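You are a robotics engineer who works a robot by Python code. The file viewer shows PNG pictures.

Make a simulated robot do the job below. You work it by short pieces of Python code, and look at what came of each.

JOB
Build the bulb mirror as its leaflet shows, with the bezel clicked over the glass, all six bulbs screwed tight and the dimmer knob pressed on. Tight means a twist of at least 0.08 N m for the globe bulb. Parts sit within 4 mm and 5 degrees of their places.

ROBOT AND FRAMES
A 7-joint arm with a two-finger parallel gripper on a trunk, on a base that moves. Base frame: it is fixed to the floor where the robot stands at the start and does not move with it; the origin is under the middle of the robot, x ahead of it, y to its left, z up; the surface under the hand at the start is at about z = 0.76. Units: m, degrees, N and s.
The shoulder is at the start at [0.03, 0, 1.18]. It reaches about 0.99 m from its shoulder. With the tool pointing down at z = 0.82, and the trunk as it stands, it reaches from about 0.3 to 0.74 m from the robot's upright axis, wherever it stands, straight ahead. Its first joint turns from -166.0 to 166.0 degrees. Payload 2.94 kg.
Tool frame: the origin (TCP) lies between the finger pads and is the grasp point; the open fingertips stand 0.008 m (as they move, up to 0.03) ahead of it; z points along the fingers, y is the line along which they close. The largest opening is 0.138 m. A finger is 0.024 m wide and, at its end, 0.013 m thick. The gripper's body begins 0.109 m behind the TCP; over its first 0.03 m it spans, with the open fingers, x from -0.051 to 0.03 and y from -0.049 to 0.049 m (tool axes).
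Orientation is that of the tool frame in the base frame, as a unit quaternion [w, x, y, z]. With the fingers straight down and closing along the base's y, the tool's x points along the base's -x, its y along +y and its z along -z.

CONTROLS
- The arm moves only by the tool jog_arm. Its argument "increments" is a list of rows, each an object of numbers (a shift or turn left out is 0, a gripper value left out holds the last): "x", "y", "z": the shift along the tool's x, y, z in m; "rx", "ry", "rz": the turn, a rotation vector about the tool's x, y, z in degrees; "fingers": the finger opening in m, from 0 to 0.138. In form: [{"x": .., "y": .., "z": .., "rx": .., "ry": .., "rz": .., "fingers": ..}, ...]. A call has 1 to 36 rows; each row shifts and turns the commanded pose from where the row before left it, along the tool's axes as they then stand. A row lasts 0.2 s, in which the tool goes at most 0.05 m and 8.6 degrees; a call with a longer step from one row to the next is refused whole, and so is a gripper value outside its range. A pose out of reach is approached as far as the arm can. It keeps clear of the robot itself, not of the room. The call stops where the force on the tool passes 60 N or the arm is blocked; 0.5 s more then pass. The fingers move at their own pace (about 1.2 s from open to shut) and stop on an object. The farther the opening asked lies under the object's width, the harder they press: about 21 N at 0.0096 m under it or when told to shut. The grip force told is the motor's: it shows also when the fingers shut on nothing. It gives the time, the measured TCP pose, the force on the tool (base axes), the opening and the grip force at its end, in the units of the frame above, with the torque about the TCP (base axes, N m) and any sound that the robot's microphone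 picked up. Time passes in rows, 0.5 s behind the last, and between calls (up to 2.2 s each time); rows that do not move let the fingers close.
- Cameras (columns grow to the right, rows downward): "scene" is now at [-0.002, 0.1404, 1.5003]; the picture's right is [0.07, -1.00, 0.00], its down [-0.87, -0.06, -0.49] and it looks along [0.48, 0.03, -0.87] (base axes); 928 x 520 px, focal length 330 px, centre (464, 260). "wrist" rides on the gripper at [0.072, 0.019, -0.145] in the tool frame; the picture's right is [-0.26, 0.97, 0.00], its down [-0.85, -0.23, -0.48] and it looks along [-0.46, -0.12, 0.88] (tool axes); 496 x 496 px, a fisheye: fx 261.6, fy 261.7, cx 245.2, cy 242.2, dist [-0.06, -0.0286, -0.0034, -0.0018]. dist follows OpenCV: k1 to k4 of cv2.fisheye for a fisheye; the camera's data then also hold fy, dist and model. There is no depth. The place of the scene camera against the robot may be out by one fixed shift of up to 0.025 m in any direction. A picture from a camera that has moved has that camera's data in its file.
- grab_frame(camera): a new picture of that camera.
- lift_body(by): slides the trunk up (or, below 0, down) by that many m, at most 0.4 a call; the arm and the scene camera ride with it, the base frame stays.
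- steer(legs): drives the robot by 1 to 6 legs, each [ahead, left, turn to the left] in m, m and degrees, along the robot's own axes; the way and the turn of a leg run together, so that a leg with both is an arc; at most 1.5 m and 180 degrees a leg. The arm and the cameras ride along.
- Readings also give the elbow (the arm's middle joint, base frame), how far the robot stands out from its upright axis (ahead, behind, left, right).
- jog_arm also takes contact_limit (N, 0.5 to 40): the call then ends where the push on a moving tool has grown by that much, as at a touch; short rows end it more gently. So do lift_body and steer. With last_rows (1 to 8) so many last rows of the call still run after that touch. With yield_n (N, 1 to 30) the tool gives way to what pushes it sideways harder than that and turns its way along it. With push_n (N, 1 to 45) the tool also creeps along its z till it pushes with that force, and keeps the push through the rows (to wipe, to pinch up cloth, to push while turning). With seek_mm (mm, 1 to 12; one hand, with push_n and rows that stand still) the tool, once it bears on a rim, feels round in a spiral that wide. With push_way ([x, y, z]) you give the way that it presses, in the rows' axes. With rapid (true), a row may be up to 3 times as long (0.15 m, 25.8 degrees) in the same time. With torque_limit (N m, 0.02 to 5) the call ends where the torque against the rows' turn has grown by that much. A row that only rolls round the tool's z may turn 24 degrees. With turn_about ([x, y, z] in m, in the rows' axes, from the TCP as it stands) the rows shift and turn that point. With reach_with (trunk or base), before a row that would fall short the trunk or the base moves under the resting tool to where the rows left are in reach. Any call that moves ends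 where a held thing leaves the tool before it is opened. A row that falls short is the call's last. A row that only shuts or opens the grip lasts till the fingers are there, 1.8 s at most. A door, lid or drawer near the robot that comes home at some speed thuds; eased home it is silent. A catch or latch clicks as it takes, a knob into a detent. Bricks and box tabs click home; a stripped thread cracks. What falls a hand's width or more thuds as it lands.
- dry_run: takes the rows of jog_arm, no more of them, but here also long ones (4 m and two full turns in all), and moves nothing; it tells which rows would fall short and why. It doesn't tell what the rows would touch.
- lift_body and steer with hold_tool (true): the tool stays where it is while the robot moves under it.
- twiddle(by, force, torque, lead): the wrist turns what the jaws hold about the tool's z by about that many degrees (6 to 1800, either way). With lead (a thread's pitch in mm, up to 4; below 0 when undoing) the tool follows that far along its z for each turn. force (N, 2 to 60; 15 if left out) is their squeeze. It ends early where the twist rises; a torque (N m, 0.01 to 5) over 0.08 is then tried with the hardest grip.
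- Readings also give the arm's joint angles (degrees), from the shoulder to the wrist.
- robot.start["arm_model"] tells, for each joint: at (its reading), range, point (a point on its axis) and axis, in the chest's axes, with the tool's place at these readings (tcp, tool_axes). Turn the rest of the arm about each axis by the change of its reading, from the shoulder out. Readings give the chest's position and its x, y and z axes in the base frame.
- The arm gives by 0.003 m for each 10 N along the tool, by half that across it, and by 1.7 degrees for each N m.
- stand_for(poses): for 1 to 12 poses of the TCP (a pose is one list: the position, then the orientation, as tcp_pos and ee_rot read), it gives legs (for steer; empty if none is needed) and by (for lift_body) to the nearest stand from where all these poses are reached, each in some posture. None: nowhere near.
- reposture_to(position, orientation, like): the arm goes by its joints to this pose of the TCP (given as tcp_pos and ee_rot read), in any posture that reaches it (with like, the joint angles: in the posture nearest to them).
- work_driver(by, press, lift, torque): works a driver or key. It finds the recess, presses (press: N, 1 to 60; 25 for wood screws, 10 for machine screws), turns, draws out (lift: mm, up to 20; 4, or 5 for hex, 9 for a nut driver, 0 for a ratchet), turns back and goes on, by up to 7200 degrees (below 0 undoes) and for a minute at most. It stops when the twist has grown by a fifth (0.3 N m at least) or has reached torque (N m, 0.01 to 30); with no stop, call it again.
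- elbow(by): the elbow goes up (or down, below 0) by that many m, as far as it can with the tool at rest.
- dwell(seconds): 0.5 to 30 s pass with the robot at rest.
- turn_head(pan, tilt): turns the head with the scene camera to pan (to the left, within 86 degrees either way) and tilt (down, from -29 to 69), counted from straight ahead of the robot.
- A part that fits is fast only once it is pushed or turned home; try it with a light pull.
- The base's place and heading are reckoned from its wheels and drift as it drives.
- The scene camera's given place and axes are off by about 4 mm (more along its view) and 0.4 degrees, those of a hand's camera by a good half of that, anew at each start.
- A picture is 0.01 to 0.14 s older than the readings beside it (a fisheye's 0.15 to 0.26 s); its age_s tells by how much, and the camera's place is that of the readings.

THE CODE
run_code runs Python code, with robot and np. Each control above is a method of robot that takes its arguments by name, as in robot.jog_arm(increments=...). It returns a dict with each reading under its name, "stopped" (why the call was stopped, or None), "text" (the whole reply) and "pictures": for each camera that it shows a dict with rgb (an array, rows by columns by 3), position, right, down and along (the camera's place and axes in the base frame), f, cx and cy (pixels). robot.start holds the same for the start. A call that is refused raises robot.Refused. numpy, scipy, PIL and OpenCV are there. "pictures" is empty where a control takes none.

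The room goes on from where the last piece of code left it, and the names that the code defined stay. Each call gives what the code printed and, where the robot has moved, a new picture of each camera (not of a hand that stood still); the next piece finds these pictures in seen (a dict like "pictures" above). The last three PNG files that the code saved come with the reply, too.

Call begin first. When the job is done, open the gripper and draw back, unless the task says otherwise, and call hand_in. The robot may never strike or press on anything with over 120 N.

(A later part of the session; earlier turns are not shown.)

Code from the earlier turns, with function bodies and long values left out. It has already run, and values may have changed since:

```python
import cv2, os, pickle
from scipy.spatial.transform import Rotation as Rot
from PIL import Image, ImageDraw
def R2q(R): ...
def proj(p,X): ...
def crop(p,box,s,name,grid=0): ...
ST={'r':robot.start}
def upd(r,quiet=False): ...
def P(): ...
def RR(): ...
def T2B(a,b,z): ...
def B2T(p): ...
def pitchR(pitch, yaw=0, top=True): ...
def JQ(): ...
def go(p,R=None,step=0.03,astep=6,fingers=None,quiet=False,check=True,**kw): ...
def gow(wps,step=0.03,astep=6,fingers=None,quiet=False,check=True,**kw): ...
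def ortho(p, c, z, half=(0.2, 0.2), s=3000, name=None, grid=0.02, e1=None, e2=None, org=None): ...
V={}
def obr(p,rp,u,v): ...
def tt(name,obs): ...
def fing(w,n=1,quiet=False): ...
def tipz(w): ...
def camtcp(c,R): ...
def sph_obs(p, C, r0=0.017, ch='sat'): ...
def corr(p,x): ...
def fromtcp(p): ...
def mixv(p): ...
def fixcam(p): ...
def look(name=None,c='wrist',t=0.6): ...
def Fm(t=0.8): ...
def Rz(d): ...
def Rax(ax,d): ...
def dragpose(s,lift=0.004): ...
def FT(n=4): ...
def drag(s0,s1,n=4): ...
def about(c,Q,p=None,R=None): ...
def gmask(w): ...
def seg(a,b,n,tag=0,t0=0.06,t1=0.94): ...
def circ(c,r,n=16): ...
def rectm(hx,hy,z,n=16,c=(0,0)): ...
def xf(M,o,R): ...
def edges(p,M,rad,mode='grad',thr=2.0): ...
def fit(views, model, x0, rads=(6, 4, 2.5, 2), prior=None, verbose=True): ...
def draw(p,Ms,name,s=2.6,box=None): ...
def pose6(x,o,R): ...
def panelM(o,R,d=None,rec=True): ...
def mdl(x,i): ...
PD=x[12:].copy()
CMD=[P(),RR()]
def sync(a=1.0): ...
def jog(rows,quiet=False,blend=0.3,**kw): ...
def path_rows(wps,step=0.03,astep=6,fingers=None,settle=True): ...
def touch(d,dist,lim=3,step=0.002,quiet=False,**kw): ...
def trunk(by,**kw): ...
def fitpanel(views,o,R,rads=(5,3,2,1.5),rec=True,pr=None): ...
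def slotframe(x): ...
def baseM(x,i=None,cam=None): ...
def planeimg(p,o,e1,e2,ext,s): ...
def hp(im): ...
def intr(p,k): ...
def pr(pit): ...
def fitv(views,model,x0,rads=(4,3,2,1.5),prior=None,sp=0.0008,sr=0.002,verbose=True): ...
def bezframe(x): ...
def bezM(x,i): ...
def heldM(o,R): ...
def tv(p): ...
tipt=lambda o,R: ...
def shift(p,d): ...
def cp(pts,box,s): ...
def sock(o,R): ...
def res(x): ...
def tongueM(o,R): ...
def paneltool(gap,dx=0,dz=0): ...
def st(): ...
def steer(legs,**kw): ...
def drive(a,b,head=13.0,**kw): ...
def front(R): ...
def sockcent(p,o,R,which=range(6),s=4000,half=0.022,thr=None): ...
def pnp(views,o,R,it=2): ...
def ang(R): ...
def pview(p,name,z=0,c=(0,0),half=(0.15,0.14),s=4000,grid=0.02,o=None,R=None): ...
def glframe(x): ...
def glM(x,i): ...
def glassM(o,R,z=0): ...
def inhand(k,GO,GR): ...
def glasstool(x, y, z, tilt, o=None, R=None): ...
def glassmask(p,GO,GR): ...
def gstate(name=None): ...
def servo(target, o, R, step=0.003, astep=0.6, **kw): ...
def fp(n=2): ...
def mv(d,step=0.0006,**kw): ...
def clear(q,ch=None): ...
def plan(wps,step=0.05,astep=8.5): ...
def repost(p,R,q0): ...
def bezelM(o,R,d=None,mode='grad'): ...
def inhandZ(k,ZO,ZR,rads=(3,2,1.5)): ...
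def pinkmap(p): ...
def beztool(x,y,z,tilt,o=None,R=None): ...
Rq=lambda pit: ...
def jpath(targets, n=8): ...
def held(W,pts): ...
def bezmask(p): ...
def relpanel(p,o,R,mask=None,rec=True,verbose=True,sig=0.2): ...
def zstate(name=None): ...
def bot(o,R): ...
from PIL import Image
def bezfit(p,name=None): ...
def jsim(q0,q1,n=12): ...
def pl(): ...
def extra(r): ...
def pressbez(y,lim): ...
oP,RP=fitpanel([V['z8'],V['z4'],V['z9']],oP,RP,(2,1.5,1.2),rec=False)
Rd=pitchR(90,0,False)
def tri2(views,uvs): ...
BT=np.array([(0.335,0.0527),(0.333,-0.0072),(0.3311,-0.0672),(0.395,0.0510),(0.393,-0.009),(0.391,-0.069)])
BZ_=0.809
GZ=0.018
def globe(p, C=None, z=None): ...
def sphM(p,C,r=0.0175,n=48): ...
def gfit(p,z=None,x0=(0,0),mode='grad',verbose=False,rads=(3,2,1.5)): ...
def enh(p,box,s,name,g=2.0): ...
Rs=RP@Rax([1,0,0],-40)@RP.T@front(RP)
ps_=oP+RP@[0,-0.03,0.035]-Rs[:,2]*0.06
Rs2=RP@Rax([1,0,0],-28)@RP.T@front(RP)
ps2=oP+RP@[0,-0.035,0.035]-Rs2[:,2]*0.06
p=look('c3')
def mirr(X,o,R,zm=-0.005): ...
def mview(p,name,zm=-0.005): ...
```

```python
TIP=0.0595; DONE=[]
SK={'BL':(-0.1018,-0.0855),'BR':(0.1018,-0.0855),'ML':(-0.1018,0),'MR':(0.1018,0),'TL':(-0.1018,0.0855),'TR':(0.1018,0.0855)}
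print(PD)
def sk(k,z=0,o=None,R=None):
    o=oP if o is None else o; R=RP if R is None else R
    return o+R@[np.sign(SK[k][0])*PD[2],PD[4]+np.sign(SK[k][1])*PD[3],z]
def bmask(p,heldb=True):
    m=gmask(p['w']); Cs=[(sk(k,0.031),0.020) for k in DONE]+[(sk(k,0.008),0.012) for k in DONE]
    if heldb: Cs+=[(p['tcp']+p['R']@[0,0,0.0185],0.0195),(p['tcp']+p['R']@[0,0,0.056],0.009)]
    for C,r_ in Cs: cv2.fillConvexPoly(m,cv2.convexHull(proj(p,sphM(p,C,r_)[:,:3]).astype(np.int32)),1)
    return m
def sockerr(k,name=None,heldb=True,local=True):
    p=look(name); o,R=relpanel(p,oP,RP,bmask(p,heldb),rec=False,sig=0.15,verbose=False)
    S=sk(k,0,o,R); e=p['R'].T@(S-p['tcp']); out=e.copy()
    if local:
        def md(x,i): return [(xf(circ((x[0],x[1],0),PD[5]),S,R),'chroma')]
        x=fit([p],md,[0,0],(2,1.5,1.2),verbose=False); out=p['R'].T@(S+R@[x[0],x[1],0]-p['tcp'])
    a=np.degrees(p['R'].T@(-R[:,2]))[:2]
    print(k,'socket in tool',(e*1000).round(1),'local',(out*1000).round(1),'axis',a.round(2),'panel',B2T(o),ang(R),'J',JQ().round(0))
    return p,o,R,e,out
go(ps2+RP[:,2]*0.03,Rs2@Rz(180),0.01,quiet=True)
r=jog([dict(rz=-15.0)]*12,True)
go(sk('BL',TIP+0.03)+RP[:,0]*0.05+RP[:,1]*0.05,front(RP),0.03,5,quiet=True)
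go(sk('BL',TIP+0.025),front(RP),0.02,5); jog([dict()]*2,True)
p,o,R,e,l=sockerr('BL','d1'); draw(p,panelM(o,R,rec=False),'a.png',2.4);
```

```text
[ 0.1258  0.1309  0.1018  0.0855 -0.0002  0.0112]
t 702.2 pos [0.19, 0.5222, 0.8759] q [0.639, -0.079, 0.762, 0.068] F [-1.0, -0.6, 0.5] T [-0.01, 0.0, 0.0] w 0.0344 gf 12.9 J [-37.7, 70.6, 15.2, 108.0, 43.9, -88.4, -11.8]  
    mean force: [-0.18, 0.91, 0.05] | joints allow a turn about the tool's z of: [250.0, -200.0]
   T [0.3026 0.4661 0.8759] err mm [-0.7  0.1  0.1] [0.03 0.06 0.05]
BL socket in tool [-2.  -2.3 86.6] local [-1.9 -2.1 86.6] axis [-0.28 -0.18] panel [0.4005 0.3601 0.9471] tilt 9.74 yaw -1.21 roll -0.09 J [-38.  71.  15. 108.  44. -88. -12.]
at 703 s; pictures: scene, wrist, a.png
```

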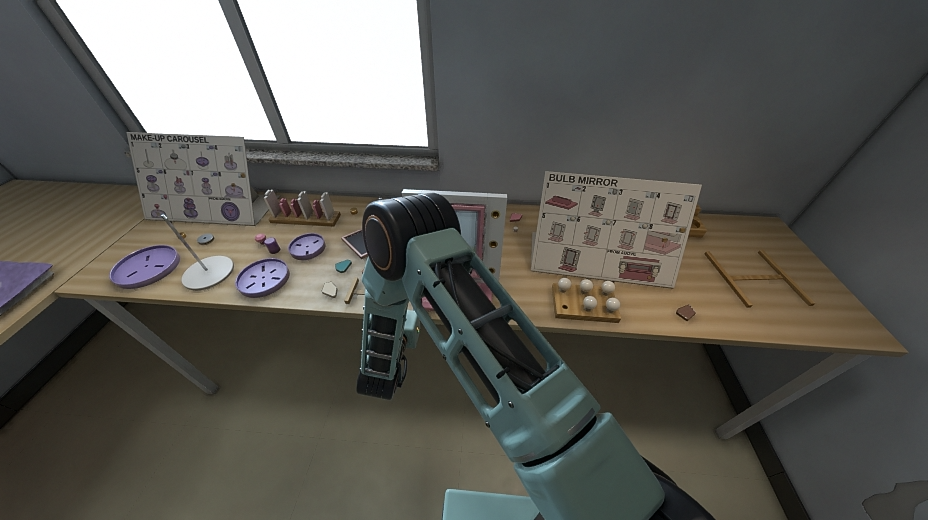

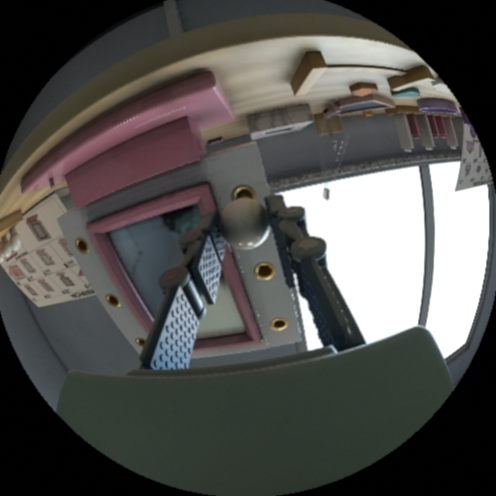

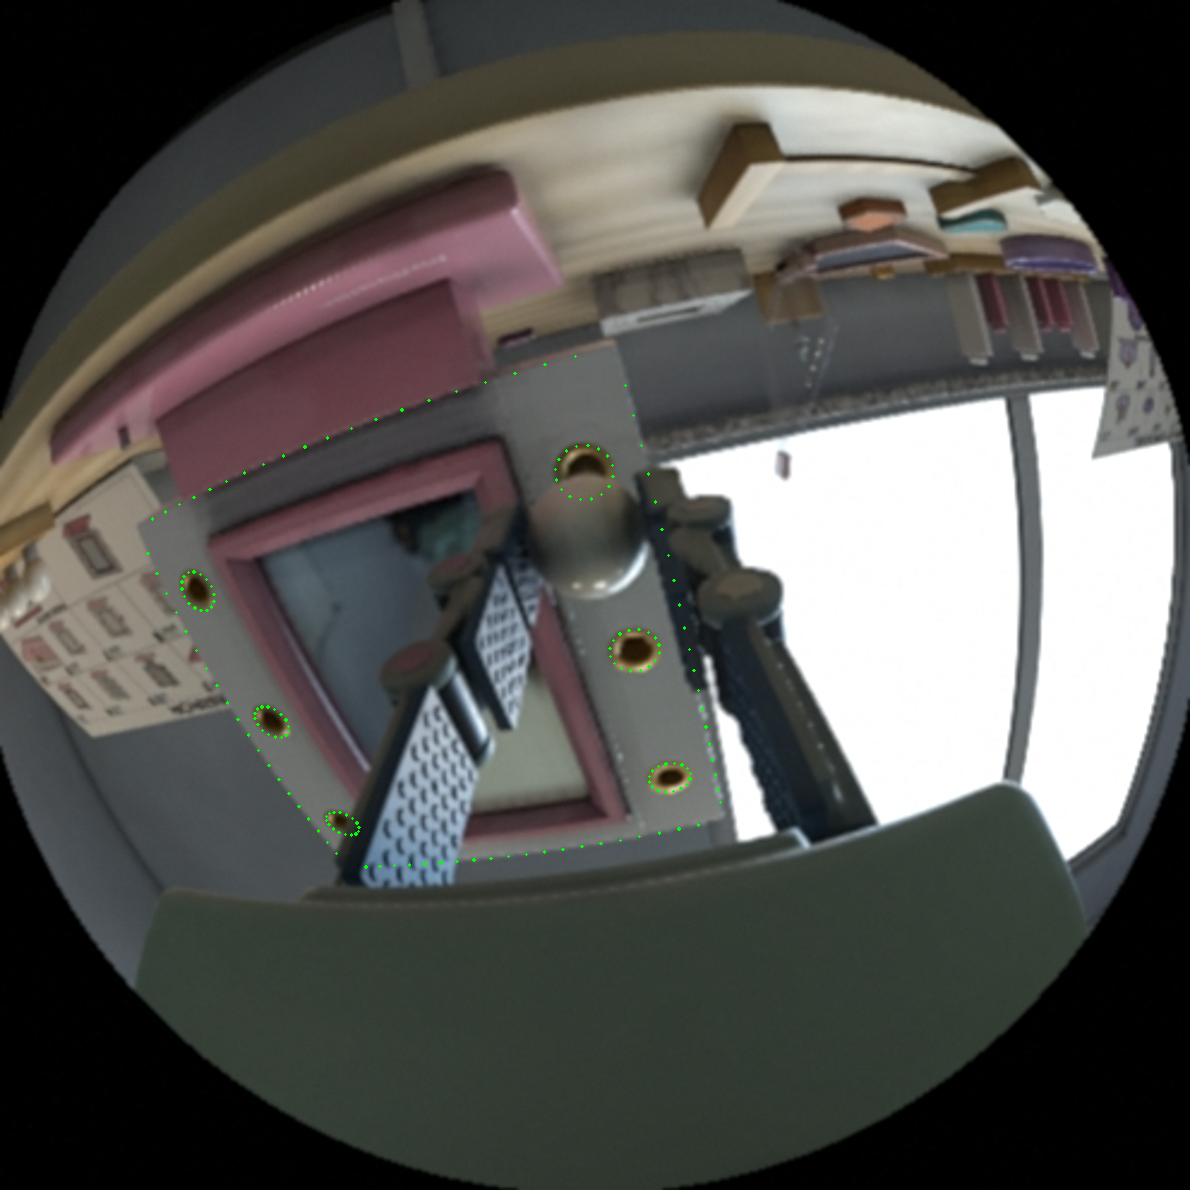

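```python
def shift(x=0,y=0,z=0,n=2,**kw): return jog([dict(x=float(x),y=float(y),z=float(z))]+[dict()]*n,True,blend=0,**kw)
def roll(a,step=15,z=0,n=2,**kw):
    m=int(np.ceil(abs(a)/step)); return jog([dict(rz=float(a/m),z=float(z/m))]*m+[dict()]*n,True,blend=0,**kw)
shift(e[0],e[1])
obs=[]
for a in (0,-75,-75):
    if a: roll(a)
    p,o,R,e,l=sockerr('BL'); obs.append((p,e,l)); print('   in panel axes',(RP.T@p['R']@e*1000).round(1),'pos',((P()-sk('BL'))@RP*1000).round(1),'cmd',((CMD[0]-sk('BL'))@RP*1000).round(1))
draw(p,panelM(o,R,rec=False),'a.png',2.4);
```

```text
BL socket in tool [-0.8  0.3 87.1] local [-0.6  0.4 87.1] axis [-0.27 -0.3 ] panel [0.4005 0.3598 0.9458] tilt 9.75 yaw -1.34 roll -0.16 J [-38.  70.  15. 109.  44. -88. -12.]
   in panel axes [ -0.4   0.7 -87.1] pos [ 2.6  0.  85.2] cmd [ 2.2  2.  84.7]
BL socket in tool [-0.1  0.1 85.8] local [-0.5  0.2 85.8] axis [ 0.03 -0.02] panel [0.4003 0.3599 0.9458] tilt 9.96 yaw -1.09 roll -0.09 J [-52.  69.  -0. 108.  52. -78. -77.]
   in panel axes [ -0.2  -0.1 -85.8] pos [ 2.4  0.6 84.9] cmd [ 2.2  2.  84.7]
BL socket in tool [-1.  -1.  84.3] local [-1.1 -0.9 84.3] axis [-0.06 -0.2 ] panel [0.4003 0.3608 0.947 ] tilt 9.91 yaw -0.99 roll -0.48 J [ -65.   70.  -14.  108.   59.  -68. -145.]
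   in panel axes [ -1.3  -0.4 -84.3] pos [ 2.   2.7 83.8] cmd [ 2.2  2.  84.7]
at 709 s; pictures: scene, wrist, a.png
```

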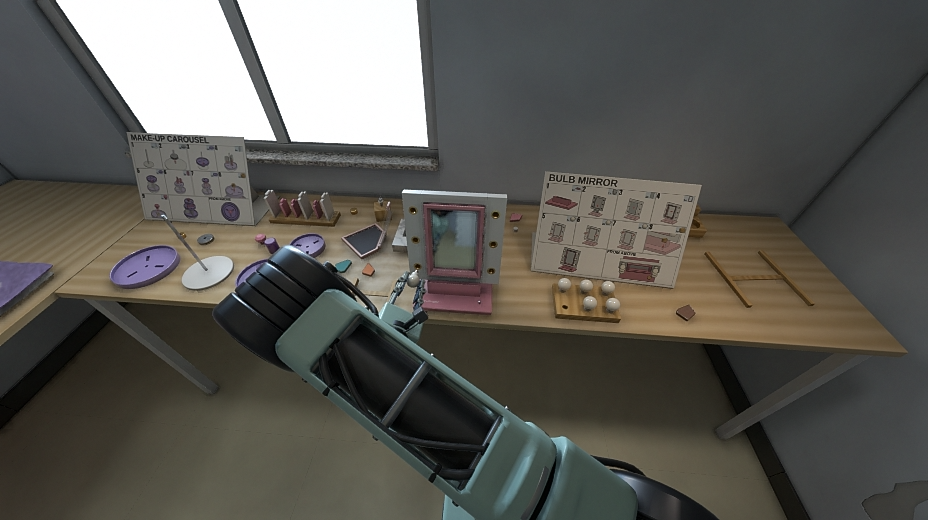

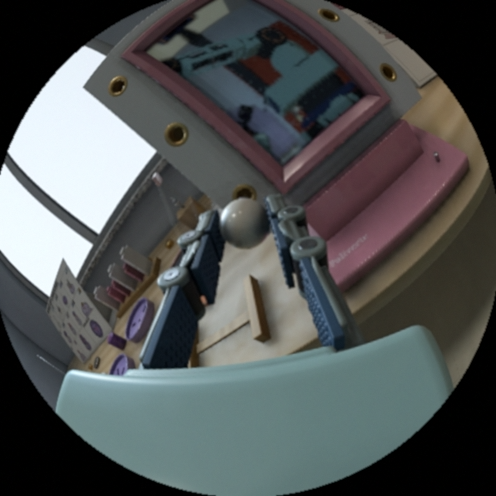

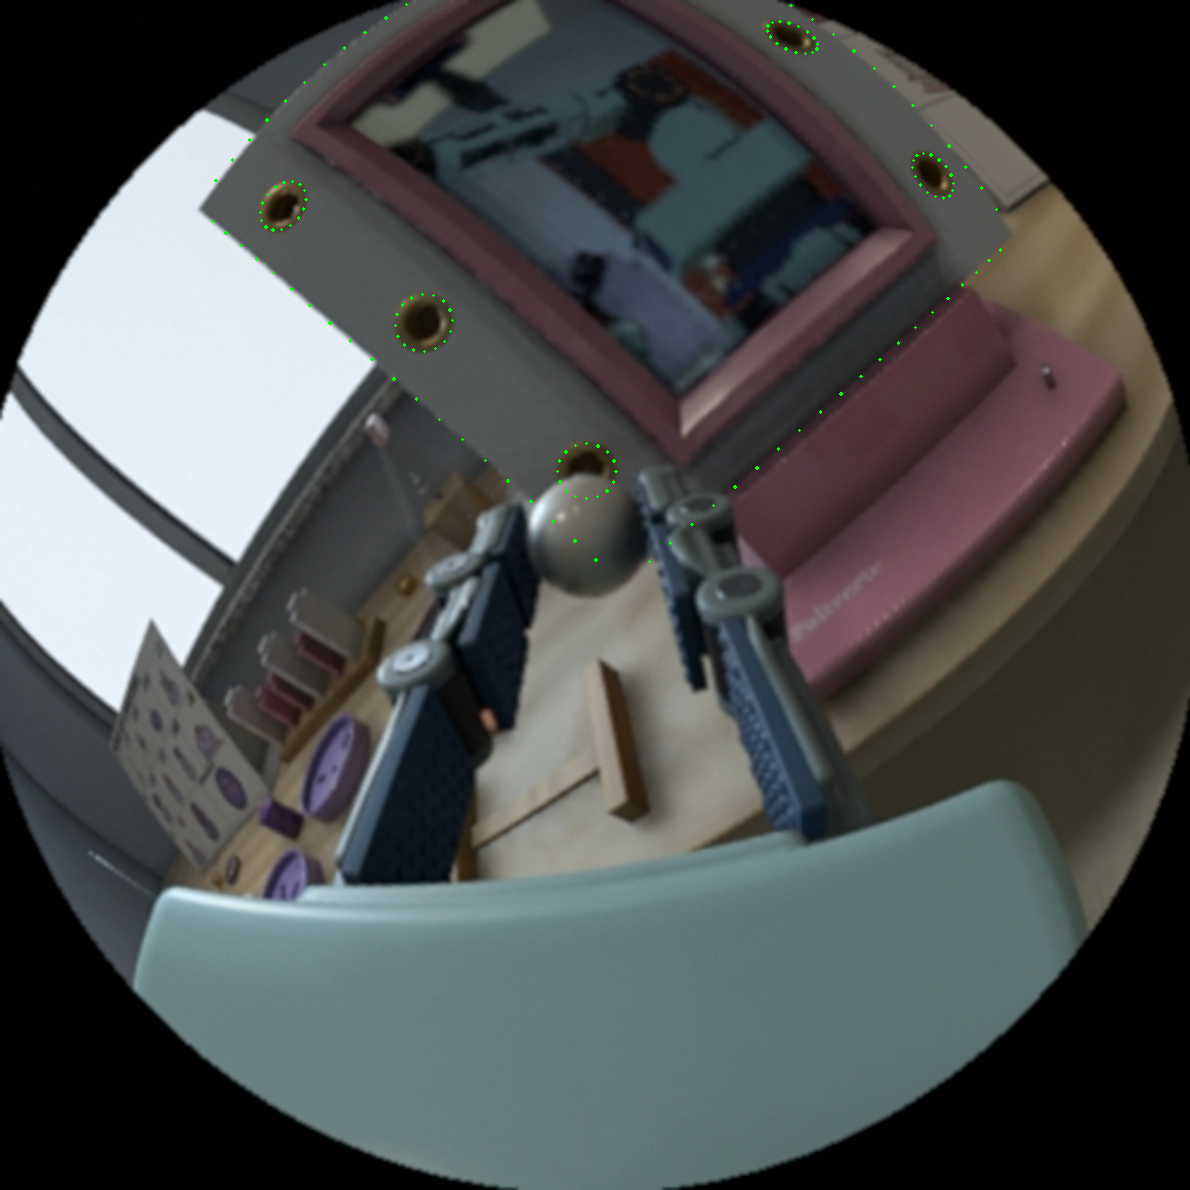

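```python
oS,RS=o,R
shift(e[0]*0.7,e[1]*0.7,0.010,0); shift(0,0,0.010)
p,o,R,e,l=sockerr('BL')
shift(e[0]*0.7,e[1]*0.7,0.0)
FG,TG=FT(2)
def ftool(r): 
    Rr=RR(); return Rr.T@(np.array(r.get('mean force',r['force']))-FG),Rr.T@(np.array(r['ft_torque'])-TG)
def depth(k): return (TIP-(P()-sk(k,0,oS,RS))@RS[:,2])*1000
for i in range(16):
    r=shift(0,0,0.001); F,T=ftool(r)
    print(i,'depth',round(depth('BL'),1),F.round(1),T.round(2),extra(r))
    if abs(F[2])>2.0 or np.hypot(*F[:2])>2.5: break
p,o,R,e,l=sockerr('BL','d2',local=False); print(gfit(p,0.0185)*1000)
ps=look('s2','scene'); crop(ps,(380,240,460,320),10,'c.png')
```

```text
BL socket in tool [ 0.7  0.1 64.1] local [ 0.5  0.2 64.1] axis [-0.8   0.34] panel [0.399  0.3597 0.9483] tilt 10.84 yaw -1.12 roll -0.22 J [ -63.   71.  -15.  106.   58.  -66. -145.]
0 depth -3.9 [ 0.1  0.5 -0.4] [0.02 0.01 0.01] []
1 depth -3.9 [-0.1  0.4 -0. ] [ 0.02 -0.05 -0.01] []
2 depth -2.1 [-0.2  0.4 -0.3] [0.07 0.02 0.  ] []
3 depth -3.3 [ 0.  -0.3  0. ] [ 0.03  0.   -0.03] []
4 depth -0.9 [ 0.1  0.1 -0.4] [ 0.04 -0.01 -0.01] []
5 depth -0.6 [-0.1  0.1 -0.5] [-0.01 -0.03 -0.01] []
6 depth 1.4 [-0.2  0.3  0.1] [0.03 0.02 0.  ] []
7 depth 1.8 [-0.1 -0.3 -0.6] [ 0.03 -0.03 -0.  ] []
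8 depth 3.5 [-0.2  0.7 -0.3] [ 0.02 -0.03  0.02] []
9 depth 4.0 [-0.8  0.5 -0.3] [ 0.01 -0.03  0.04] []
10 depth 4.0 [-0.2  0.9 -0.1] [0.   0.   0.01] []
11 depth 5.7 [-0.5  1.4 -0.9] [-0.03 -0.02 -0.01] []
12 depth 5.8 [-0.4  2.  -4.8] [-0.05 -0.02 -0.01] []
BL socket in tool [ 0.7 -0.2 51.9] local [ 0.7 -0.2 51.9] axis [-0.73  0.09] panel [0.3998 0.3606 0.9476] tilt 10.64 yaw -0.86 roll -0.23 J [ -62.   72.  -15.  104.   57.  -65. -146.]
[0. 0. 0.]
at 723 s; pictures: scene, wrist, c.png
```

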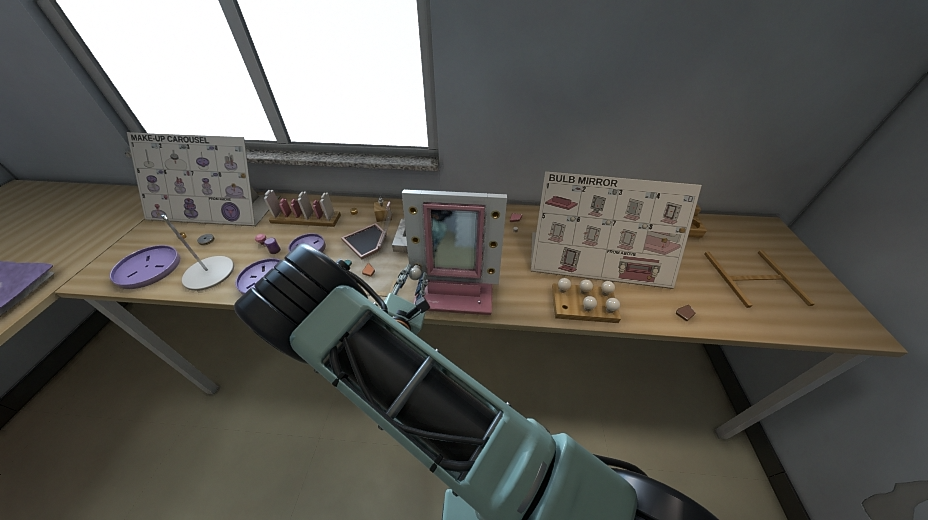

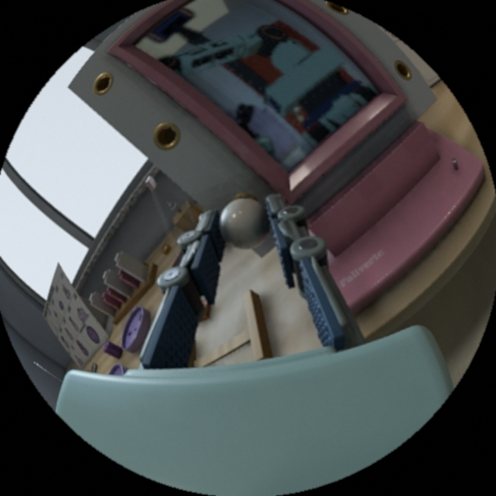

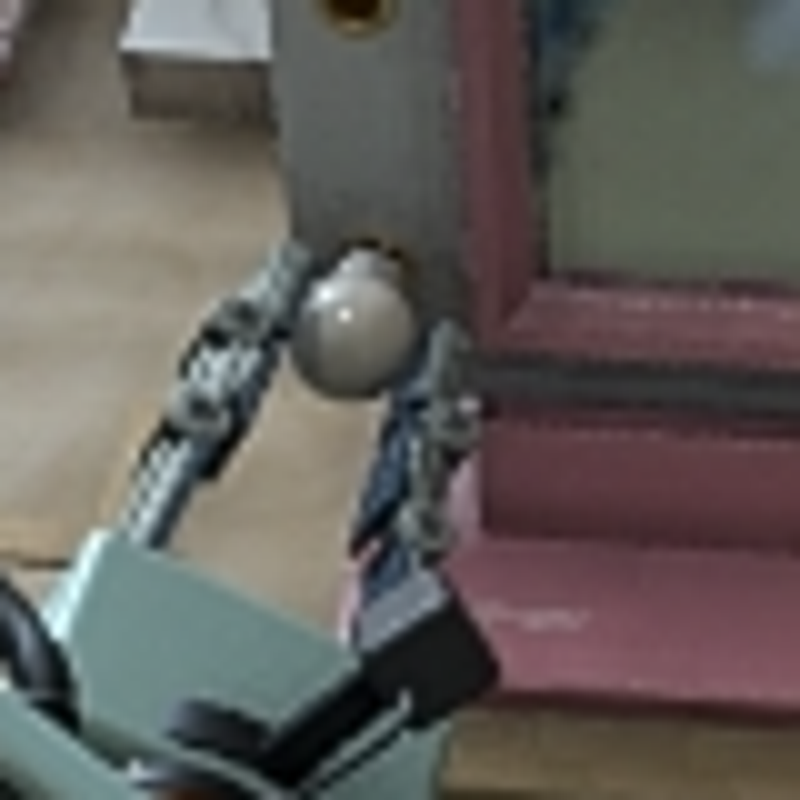

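```python
shift(0,0.0003,-0.0003,1)
tot=0
for i in range(8):
    r=jog([dict(rz=10.0,z=0.00005)]*3+[dict()]*3,True,blend=0); F,T=ftool(r); tot+=30
    print(tot,'depth',round(depth('BL'),1),F.round(1),T.round(2),r['grip_width'],JQ()[6],r['stopped'],extra(r))
    if abs(T[2])>0.12 or np.hypot(*F[:2])>4 or abs(F[2])>9: break
p,o,R,e,l=sockerr('BL','d3',local=False)
```

```text
30 depth 6.0 [ 0.3  1.3 -2.4] [-0.04 -0.02 -0.02] 0.0344 -118.9 None []
60 depth 6.2 [-0.1  0.6 -2.3] [-0.11 -0.06 -0.03] 0.0344 -91.7 None []
90 depth 7.1 [ 0.8  0.8 -3. ] [-0.04 -0.02 -0.02] 0.0344 -65.9 None []
120 depth 7.4 [ 1.5 -0.1 -3.1] [-0.01  0.02  0.  ] 0.0344 -39.5 None []
150 depth 7.7 [ 0.9  0.  -3. ] [-0.03  0.02 -0.07] 0.0344 -14.4 None []
180 depth 7.3 [ 0.5 -0.3 -3. ] [ 0.01  0.03 -0.02] 0.0344 10.9 None []
210 depth 7.6 [-0.2 -1.4 -5.6] [-0.    0.02 -0.03] 0.0344 34.8 None []
240 depth 7.6 [ 0.4 -0.8 -4.8] [-0.01  0.   -0.03] 0.0344 58.5 None []
BL socket in tool [ 0.5  0.4 50. ] local [ 0.5  0.4 50. ] axis [-0.51 -0.32] panel [0.3981 0.3601 0.9468] tilt 10.48 yaw -1.59 roll -0.23 J [-16.  80.  36. 104.  24. -96.  58.]
at 735 s; pictures: scene, wrist
```

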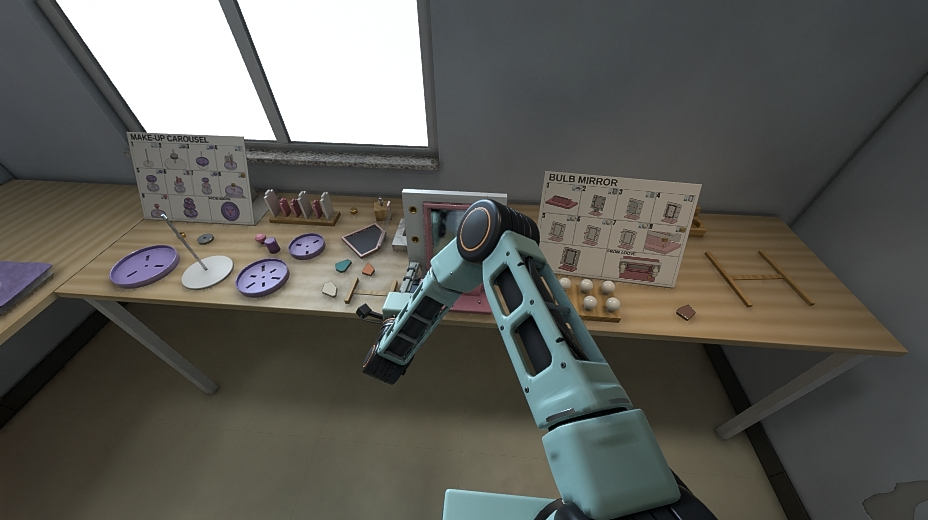

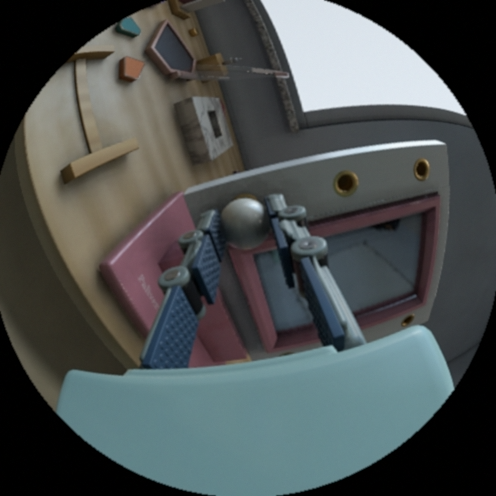

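```python
for i in range(3):
    r=jog([dict(rz=10.0,z=0.00003)]*3+[dict()]*3,True,blend=0); F,T=ftool(r); tot+=30
    print(tot,'depth',round(depth('BL'),1),F.round(1),T.round(2),r['grip_width'],JQ()[6],r['stopped'],extra(r))
    if abs(T[2])>0.12 or np.hypot(*F[:2])>4 or abs(F[2])>9: break
back=0
for i in range(6):
    r=shift(0,0,-0.0006,3); back+=0.0006; F,T=ftool(r); print('pull',round(back*1000,1),'depth',round(depth('BL'),1),F.round(1))
    if F[2]>1.5: break
print(ST['r']['text'])
```

```text
270 depth 7.9 [-0.2 -1.4 -3.9] [ 0.02 -0.01 -0.02] 0.0344 81.3 None []
300 depth 8.0 [-0.7 -1.  -2.9] [ 0.02  0.01 -0.04] 0.0344 102.8 None []
330 depth 8.0 [-0.6 -0.  -2.9] [-0.01 -0.04  0.01] 0.0344 123.5 None []
pull 0.6 depth 7.9 [-0.9 -0.5 -1.7]
pull 1.2 depth 7.9 [-0.5 -0.1 -0.9]
pull 1.8 depth 7.7 [-0.1 -0.3  1.3]
pull 2.4 depth 7.7 [-2.5 -0.1  1.9]
time: 742.3
tcp_pos: [0.2233, 0.5275, 0.8723]
ee_rot: [-0.067, 0.763, 0.082, 0.638]
force: [1.0, 0.5, -3.5]
mean force: [1.5, 0.7, -2.78]
ft_torque: [0.01, 0.07, 0.01]
grip_width: 0.0344
grasp_force: 12.7
joint angles: [1.1, 98.0, 56.5, 104.3, 1.2, -102.0, 123.4]
elbow: [0.095, 0.1983, 1.1021]
joints allow a turn about the tool's z of: [70.0, -360.0]
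trunk travel left (down, up): [-0.394, 0.06]
robot x, y, heading: [-0.274, 0.1002, 12.3]
stands out: [0.61, 0.283, 0.362, 0.283]
chest position: [-0.2767, 0.0992, 1.1713]
chest axes: [[0.9778, 0.2095, -0.0004], [-0.2095, 0.9778, -0.0002], [0.0004, 0.0003, 1.0]]
head pan, tilt: [4.9, 45.0]
at 742 s; pictures: scene, wrist
```

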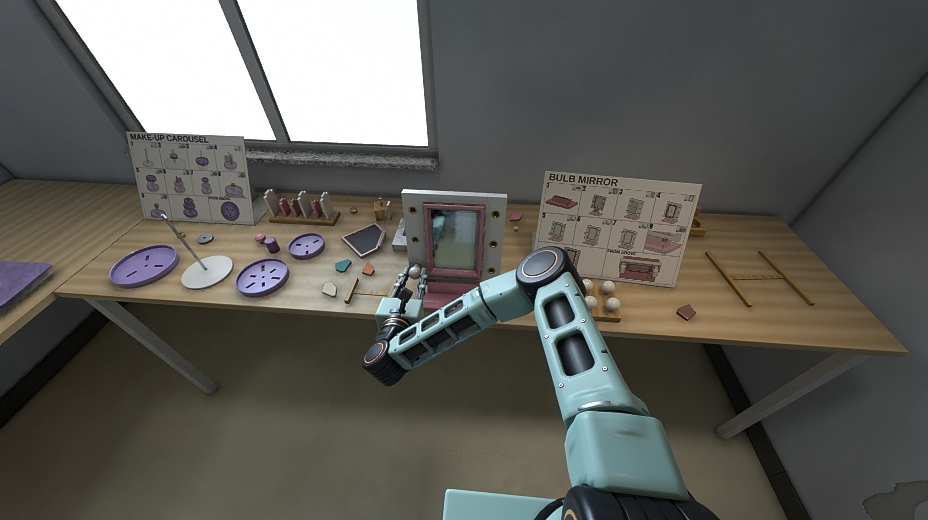

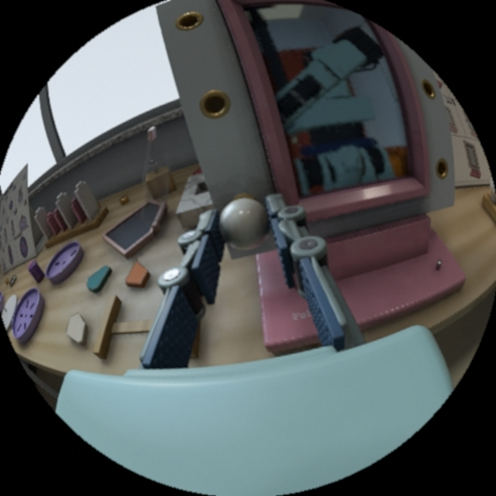

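```python
r=shift(0,0,0.001,3); print(ftool(r)[0].round(1))
for w in (0.032,0.037,0.046): r=jog([dict(fingers=w),dict()],True,blend=0)
print(extra(r), r['grip_width'])
def gfit(p,z=None,x0=(0,0),mode='grad',verbose=False,rads=(3,2,1.5)):
    z=GZ if z is None else z; p=dict(p); p['mask']=gmask(p['w'])
    f=lambda x,i:[(sphM(p,p['tcp']+p['R']@[x[0],x[1],z],0.0177+x[2]),mode)]
    x=fit([p],f,[x0[0],x0[1],0],rads,verbose=verbose,prior=lambda x:[x[2]*3000]); return x
for a in (0,-90,-90):
    if a: roll(a)
    p=look(); g=gfit(p,0.0185); print((g*1000).round(2),'in panel axes',(RP.T@p['R']@[g[0],g[1],0]*1000).round(2),JQ())
crop(p,(170,120,330,280),5,'a.png',10);
```

```text
[-2.6  0.7  1.3]
[] 0.0455
[-0.49  0.03 -0.01] in panel axes [ 0.02 -0.49  0.  ] [   1.1   98.1   56.6  104.2    1.  -102.1  123.6]
[ 0.98 -0.36 -0.08] in panel axes [-0.98 -0.35 -0.  ] [-15.9  80.5  36.  104.   24.4 -96.8  58.7]
[ 0.71  0.56 -0.09] in panel axes [-0.56 -0.71  0.  ] [-34.7  71.7  14.8 104.   40.7 -85.3 -14. ]
at 751 s; pictures: scene, wrist, a.png
```

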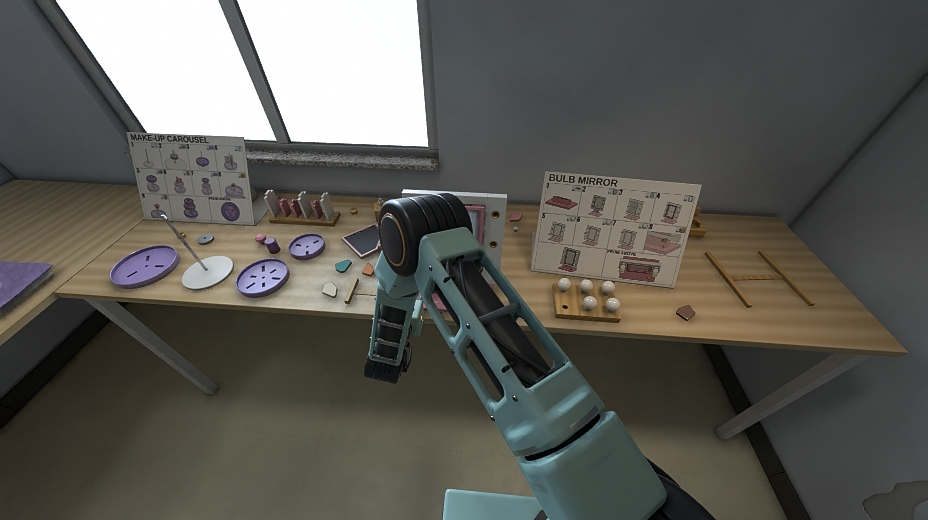

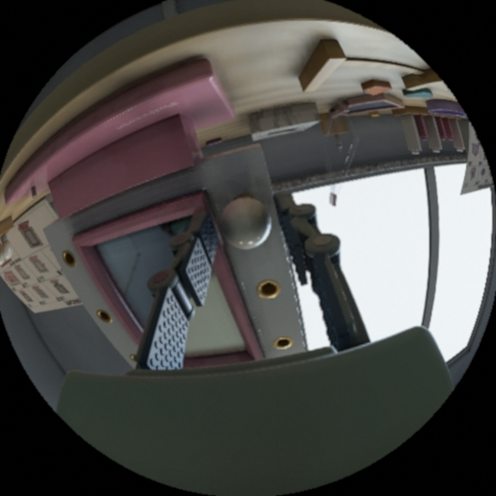

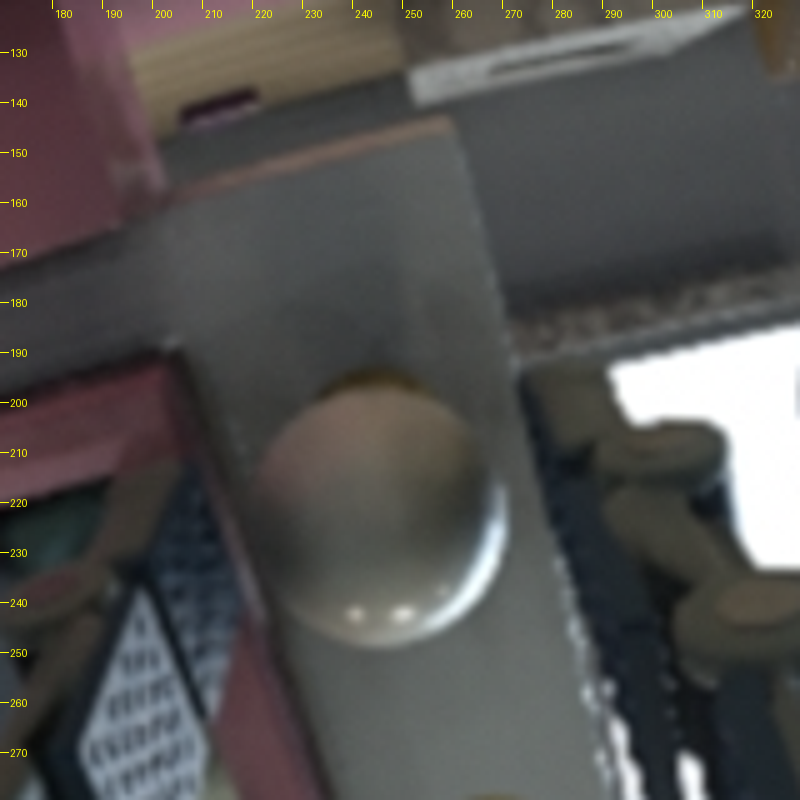

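```python
shift(0.0005,0.0005,0.0005)
print('depth',depth('BL'))
r=upd(robot.twiddle(by=900,force=12,torque=0.14,lead=2.5)); sync(); print(r['text'])
print('depth',depth('BL'))
p,o,R,e,l=sockerr('BL','d4',local=False); print(gfit(p,0.0185)*1000)
```

```text
depth 8.2089396968838
t 787.2 pos [0.2276, 0.5288, 0.8704] q [0.061, 0.731, 0.224, 0.642] F [0.5, -0.1, -0.1] T [0.01, -0.01, 0.0] w 0.0499 gf 0.0 J [-3.8, 92.5, 50.7, 102.6, 8.4, -101.1, 109.0] STOP: the twist at the wrist rose to the torque asked for
    mean force: [-0.09, -0.22, -0.06] | fingers rolled: 542.0 | strokes: 5
time: 787.2
tcp_pos: [0.2276, 0.5288, 0.8704]
ee_rot: [0.061, 0.731, 0.224, 0.642]
force: [0.5, -0.1, -0.1]
mean force: [-0.09, -0.22, -0.06]
ft_torque: [0.01, -0.01, 0.0]
grip_width: 0.0499
grasp_force: 0.0
joint angles: [-3.8, 92.5, 50.7, 102.6, 8.4, -101.1, 109.0]
elbow: [0.0887, 0.2294, 1.1354]
trunk travel left (down, up): [-0.393, 0.061]
robot x, y, heading: [-0.274, 0.1002, 12.3]
stands out: [0.617, 0.283, 0.371, 0.283]
chest position: [-0.2768, 0.0988, 1.1716]
chest axes: [[0.9778, 0.2095, 0.0], [-0.2095, 0.9778, 0.0], [0.0, 0.0, 1.0]]
head pan, tilt: [4.9, 45.0]
fingers rolled: 542.0
strokes: 5
stopped: the twist at the wrist rose to the torque asked for
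depth 12.405980322158797
BL socket in tool [ 0.6 -0.6 45.5] local [ 0.6 -0.6 45.5] axis [-0.12 -0.43] panel [0.3985 0.3611 0.9466] tilt 9.97 yaw -1.10 roll -0.42 J [  -4.   92.   51.  103.    8. -101.  109.]
[-0.4037 -0.18    0.1035]
at 788 s; pictures: scene, wrist
```

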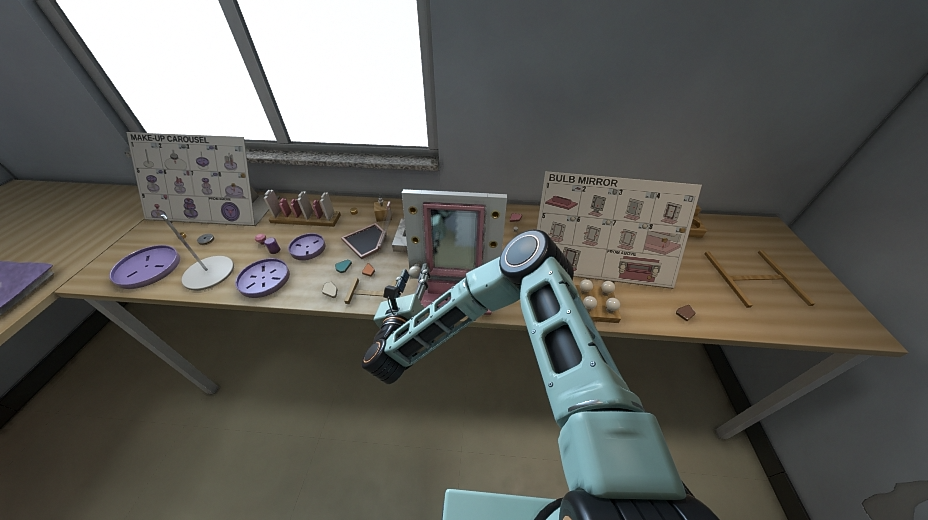

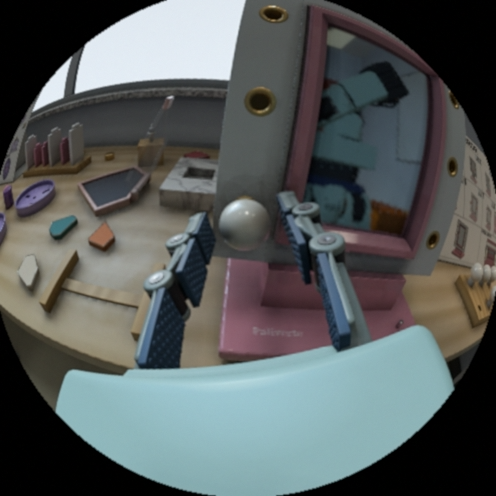

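```python
def tz(n=4):
    F,T=FT(n); Rr=RR(); return Rr.T@(F-FG),Rr.T@(T-TG)
FG,TG=FT(8)
for w in (0.038,0.032,0.022): r=jog([dict(fingers=w),dict()],True,blend=0)
print(r['grip_width'],r['grasp_force']); F,T=tz(6); print(F.round(1),T.round(3)); R0_=RR()
for i in range(8):
    r=jog([dict(rz=0.7),dict(),dict()],True,blend=0); F,T=tz(5)
    print(round(0.7*(i+1),1),'read',np.degrees(Rot.from_matrix(R0_.T@RR()).as_rotvec()).round(2),F.round(1),T.round(3),extra(r))
    if T[2]<-0.11: break
F,T=tz(10); print('held',T.round(3))
for w in (0.030,0.037,0.05): r=jog([dict(fingers=w),dict()],True,blend=0)
F,T=tz(8); print('free',T.round(3))
```

```text
0.0343 19.1
[-0.1 -0.1 -0.1] [-0.002 -0.025  0.006]
0.7 read [0.19 0.02 0.49] [ 0.1  0.  -0.1] [-0.032  0.003 -0.144] []
held [-0.063 -0.003 -0.123]
free [ 0.002 -0.024 -0.007]
at 812 s; pictures: scene, wrist
```

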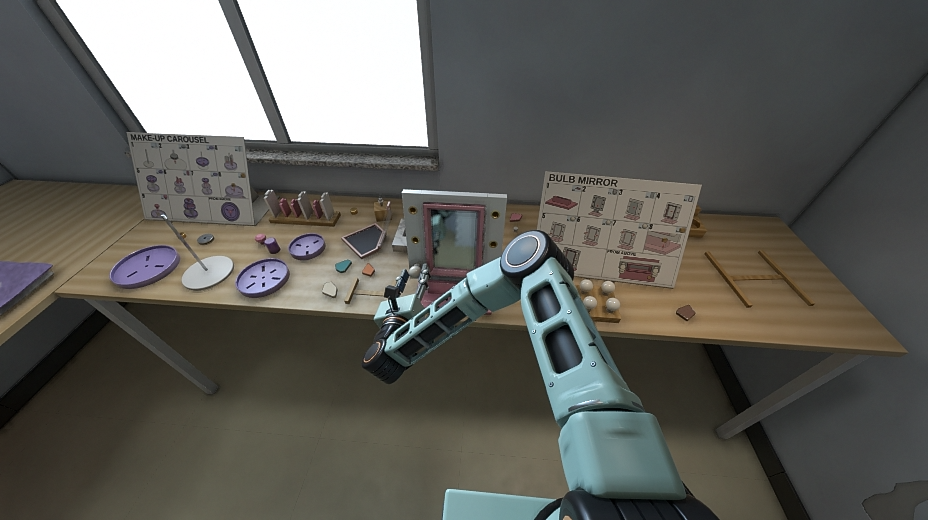

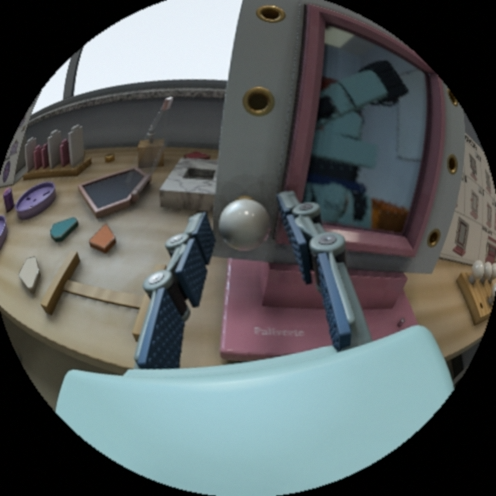

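```python
DONE.append('BL')
def leave(k):
    jog([dict(z=-0.012)]*5,True,blend=0)
    a=np.degrees(Rot.from_matrix(CMD[1].T@front(RP)).as_rotvec()[2]); j7=JQ()[6]
    if j7+a>120: a-=360
    if j7+a<-140: a+=360
    roll(a,20,n=1); sync(); print('left',k,JQ().round(0))
MID=(T2B(0.265,0.14,0.94),pitchR(54,0,False))
def totray(i):
    gow([(T2B(0.26,0.29,0.95),pitchR(27,0,False)),MID],0.035,7,quiet=True)
    q=JQ(); print('mid',q.round(0))
    if abs(q[2])>22 or abs(q[4])>40: repost(P(),RR(),[0,25,0,135,0,-25,0])
    C=T2B(*BT[i],BZ_)
    gow([(T2B(0.31,0.07,0.93),pitchR(72,0,False)),(C+[0,0,0.07],Rd)],0.035,7,fingers=0.048,quiet=True); jog([dict()]*2,True)
    p=look(); zz=p['tcp'][2]-BZ_; g=gfit(p,zz,rads=(4,3,2,1.5)); print('above',JQ().round(0),(g*1000).round(2),round(zz,4))
    return p,g
leave('BL')
p,g=totray(1)
```

```text
left BL [-37.  70.  18. 111.  44. -92. -12.]
mid [ 11.  26.   9. 137.   1. -19.  -6.]
above [ 18.  51.   4.  83.  -4.  46. -14.] [ 1.06 -0.62 -0.04] 0.068
at 821 s; pictures: scene, wrist
```

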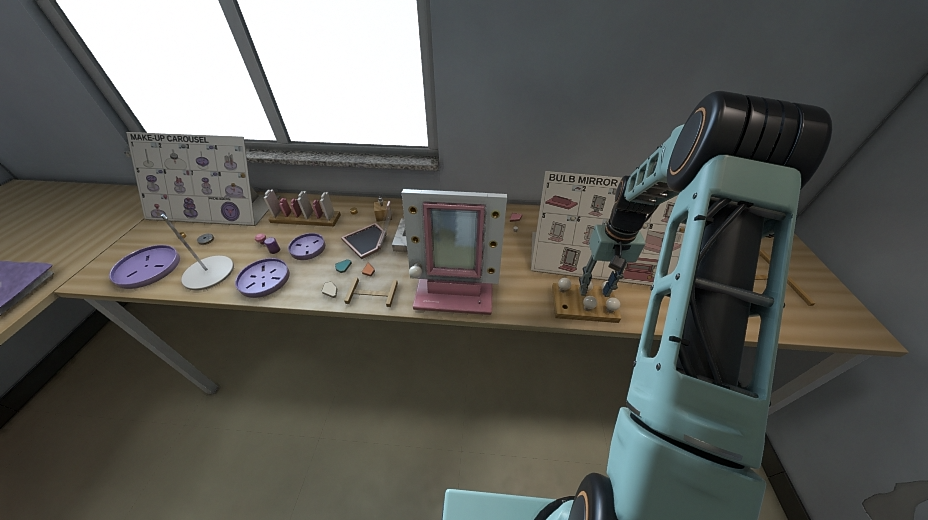

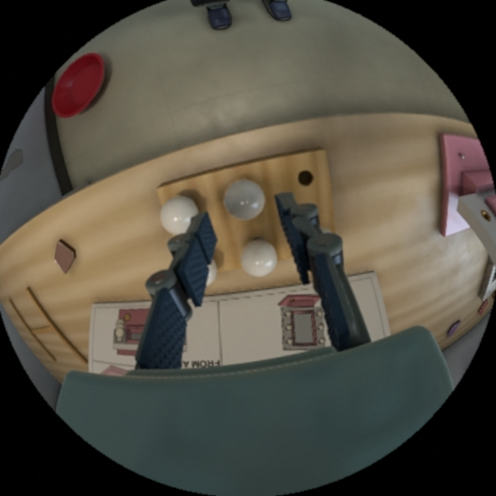

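```python
def pick(i,g):
    C=T2B(*BT[i],BZ_)
    tgt=CMD[0]+CMD[1]@[g[0]*0.6,g[1]*0.8,0]; tgt[2]=BZ_+GZ
    r=go(tgt,Rd,0.012,quiet=True,contact_limit=4); assert not r['stopped'],r['stopped']
    jog([dict()]*2,True,blend=0)
    for it in range(3):
        p=look(); zz=0.5*(p['tcp'][2]+CMD[0][2])-BZ_; g=gfit(p,zz); print(' at',(g*1000).round(2),round(zz,4))
        if abs(g[0]-0.0001)<0.00035 and abs(g[1])<0.00035 and abs(zz-0.0185)<0.001: break
        if it<2: shift(g[0]-0.0001,g[1],(zz-0.0185)*0.7)
    F0,_=FT(1)
    for w in (0.038,0.033,0.025): r=jog([dict(fingers=w),dict()],True,blend=0)
    print(' grip',r['grip_width'],r['grasp_force'],(np.array(r['mean force'])-F0).round(1),extra(r))
    r=jog([dict(z=-0.003)]*6+[dict(z=-0.012)]*5+[dict()],True); print(' lifted',r['stopped'],r['grip_width'],extra(r))
    p=look('held'); print(' held',(gfit(p,0.0185)*1000).round(2)); crop(p,(190,160,300,270),6,'a.png',10)
pick(1,g)
```

```text
at [ 1.14 -0.26  0.1 ] 0.0176
 at [-0.18 -0.25  0.21] 0.0184
 grip 0.0336 18.2 [-0.2 -0.6  0.2] []
 lifted None 0.0336 []
 held [-0.19  0.24 -0.2 ]
at 832 s; pictures: scene, wrist, a.png
```

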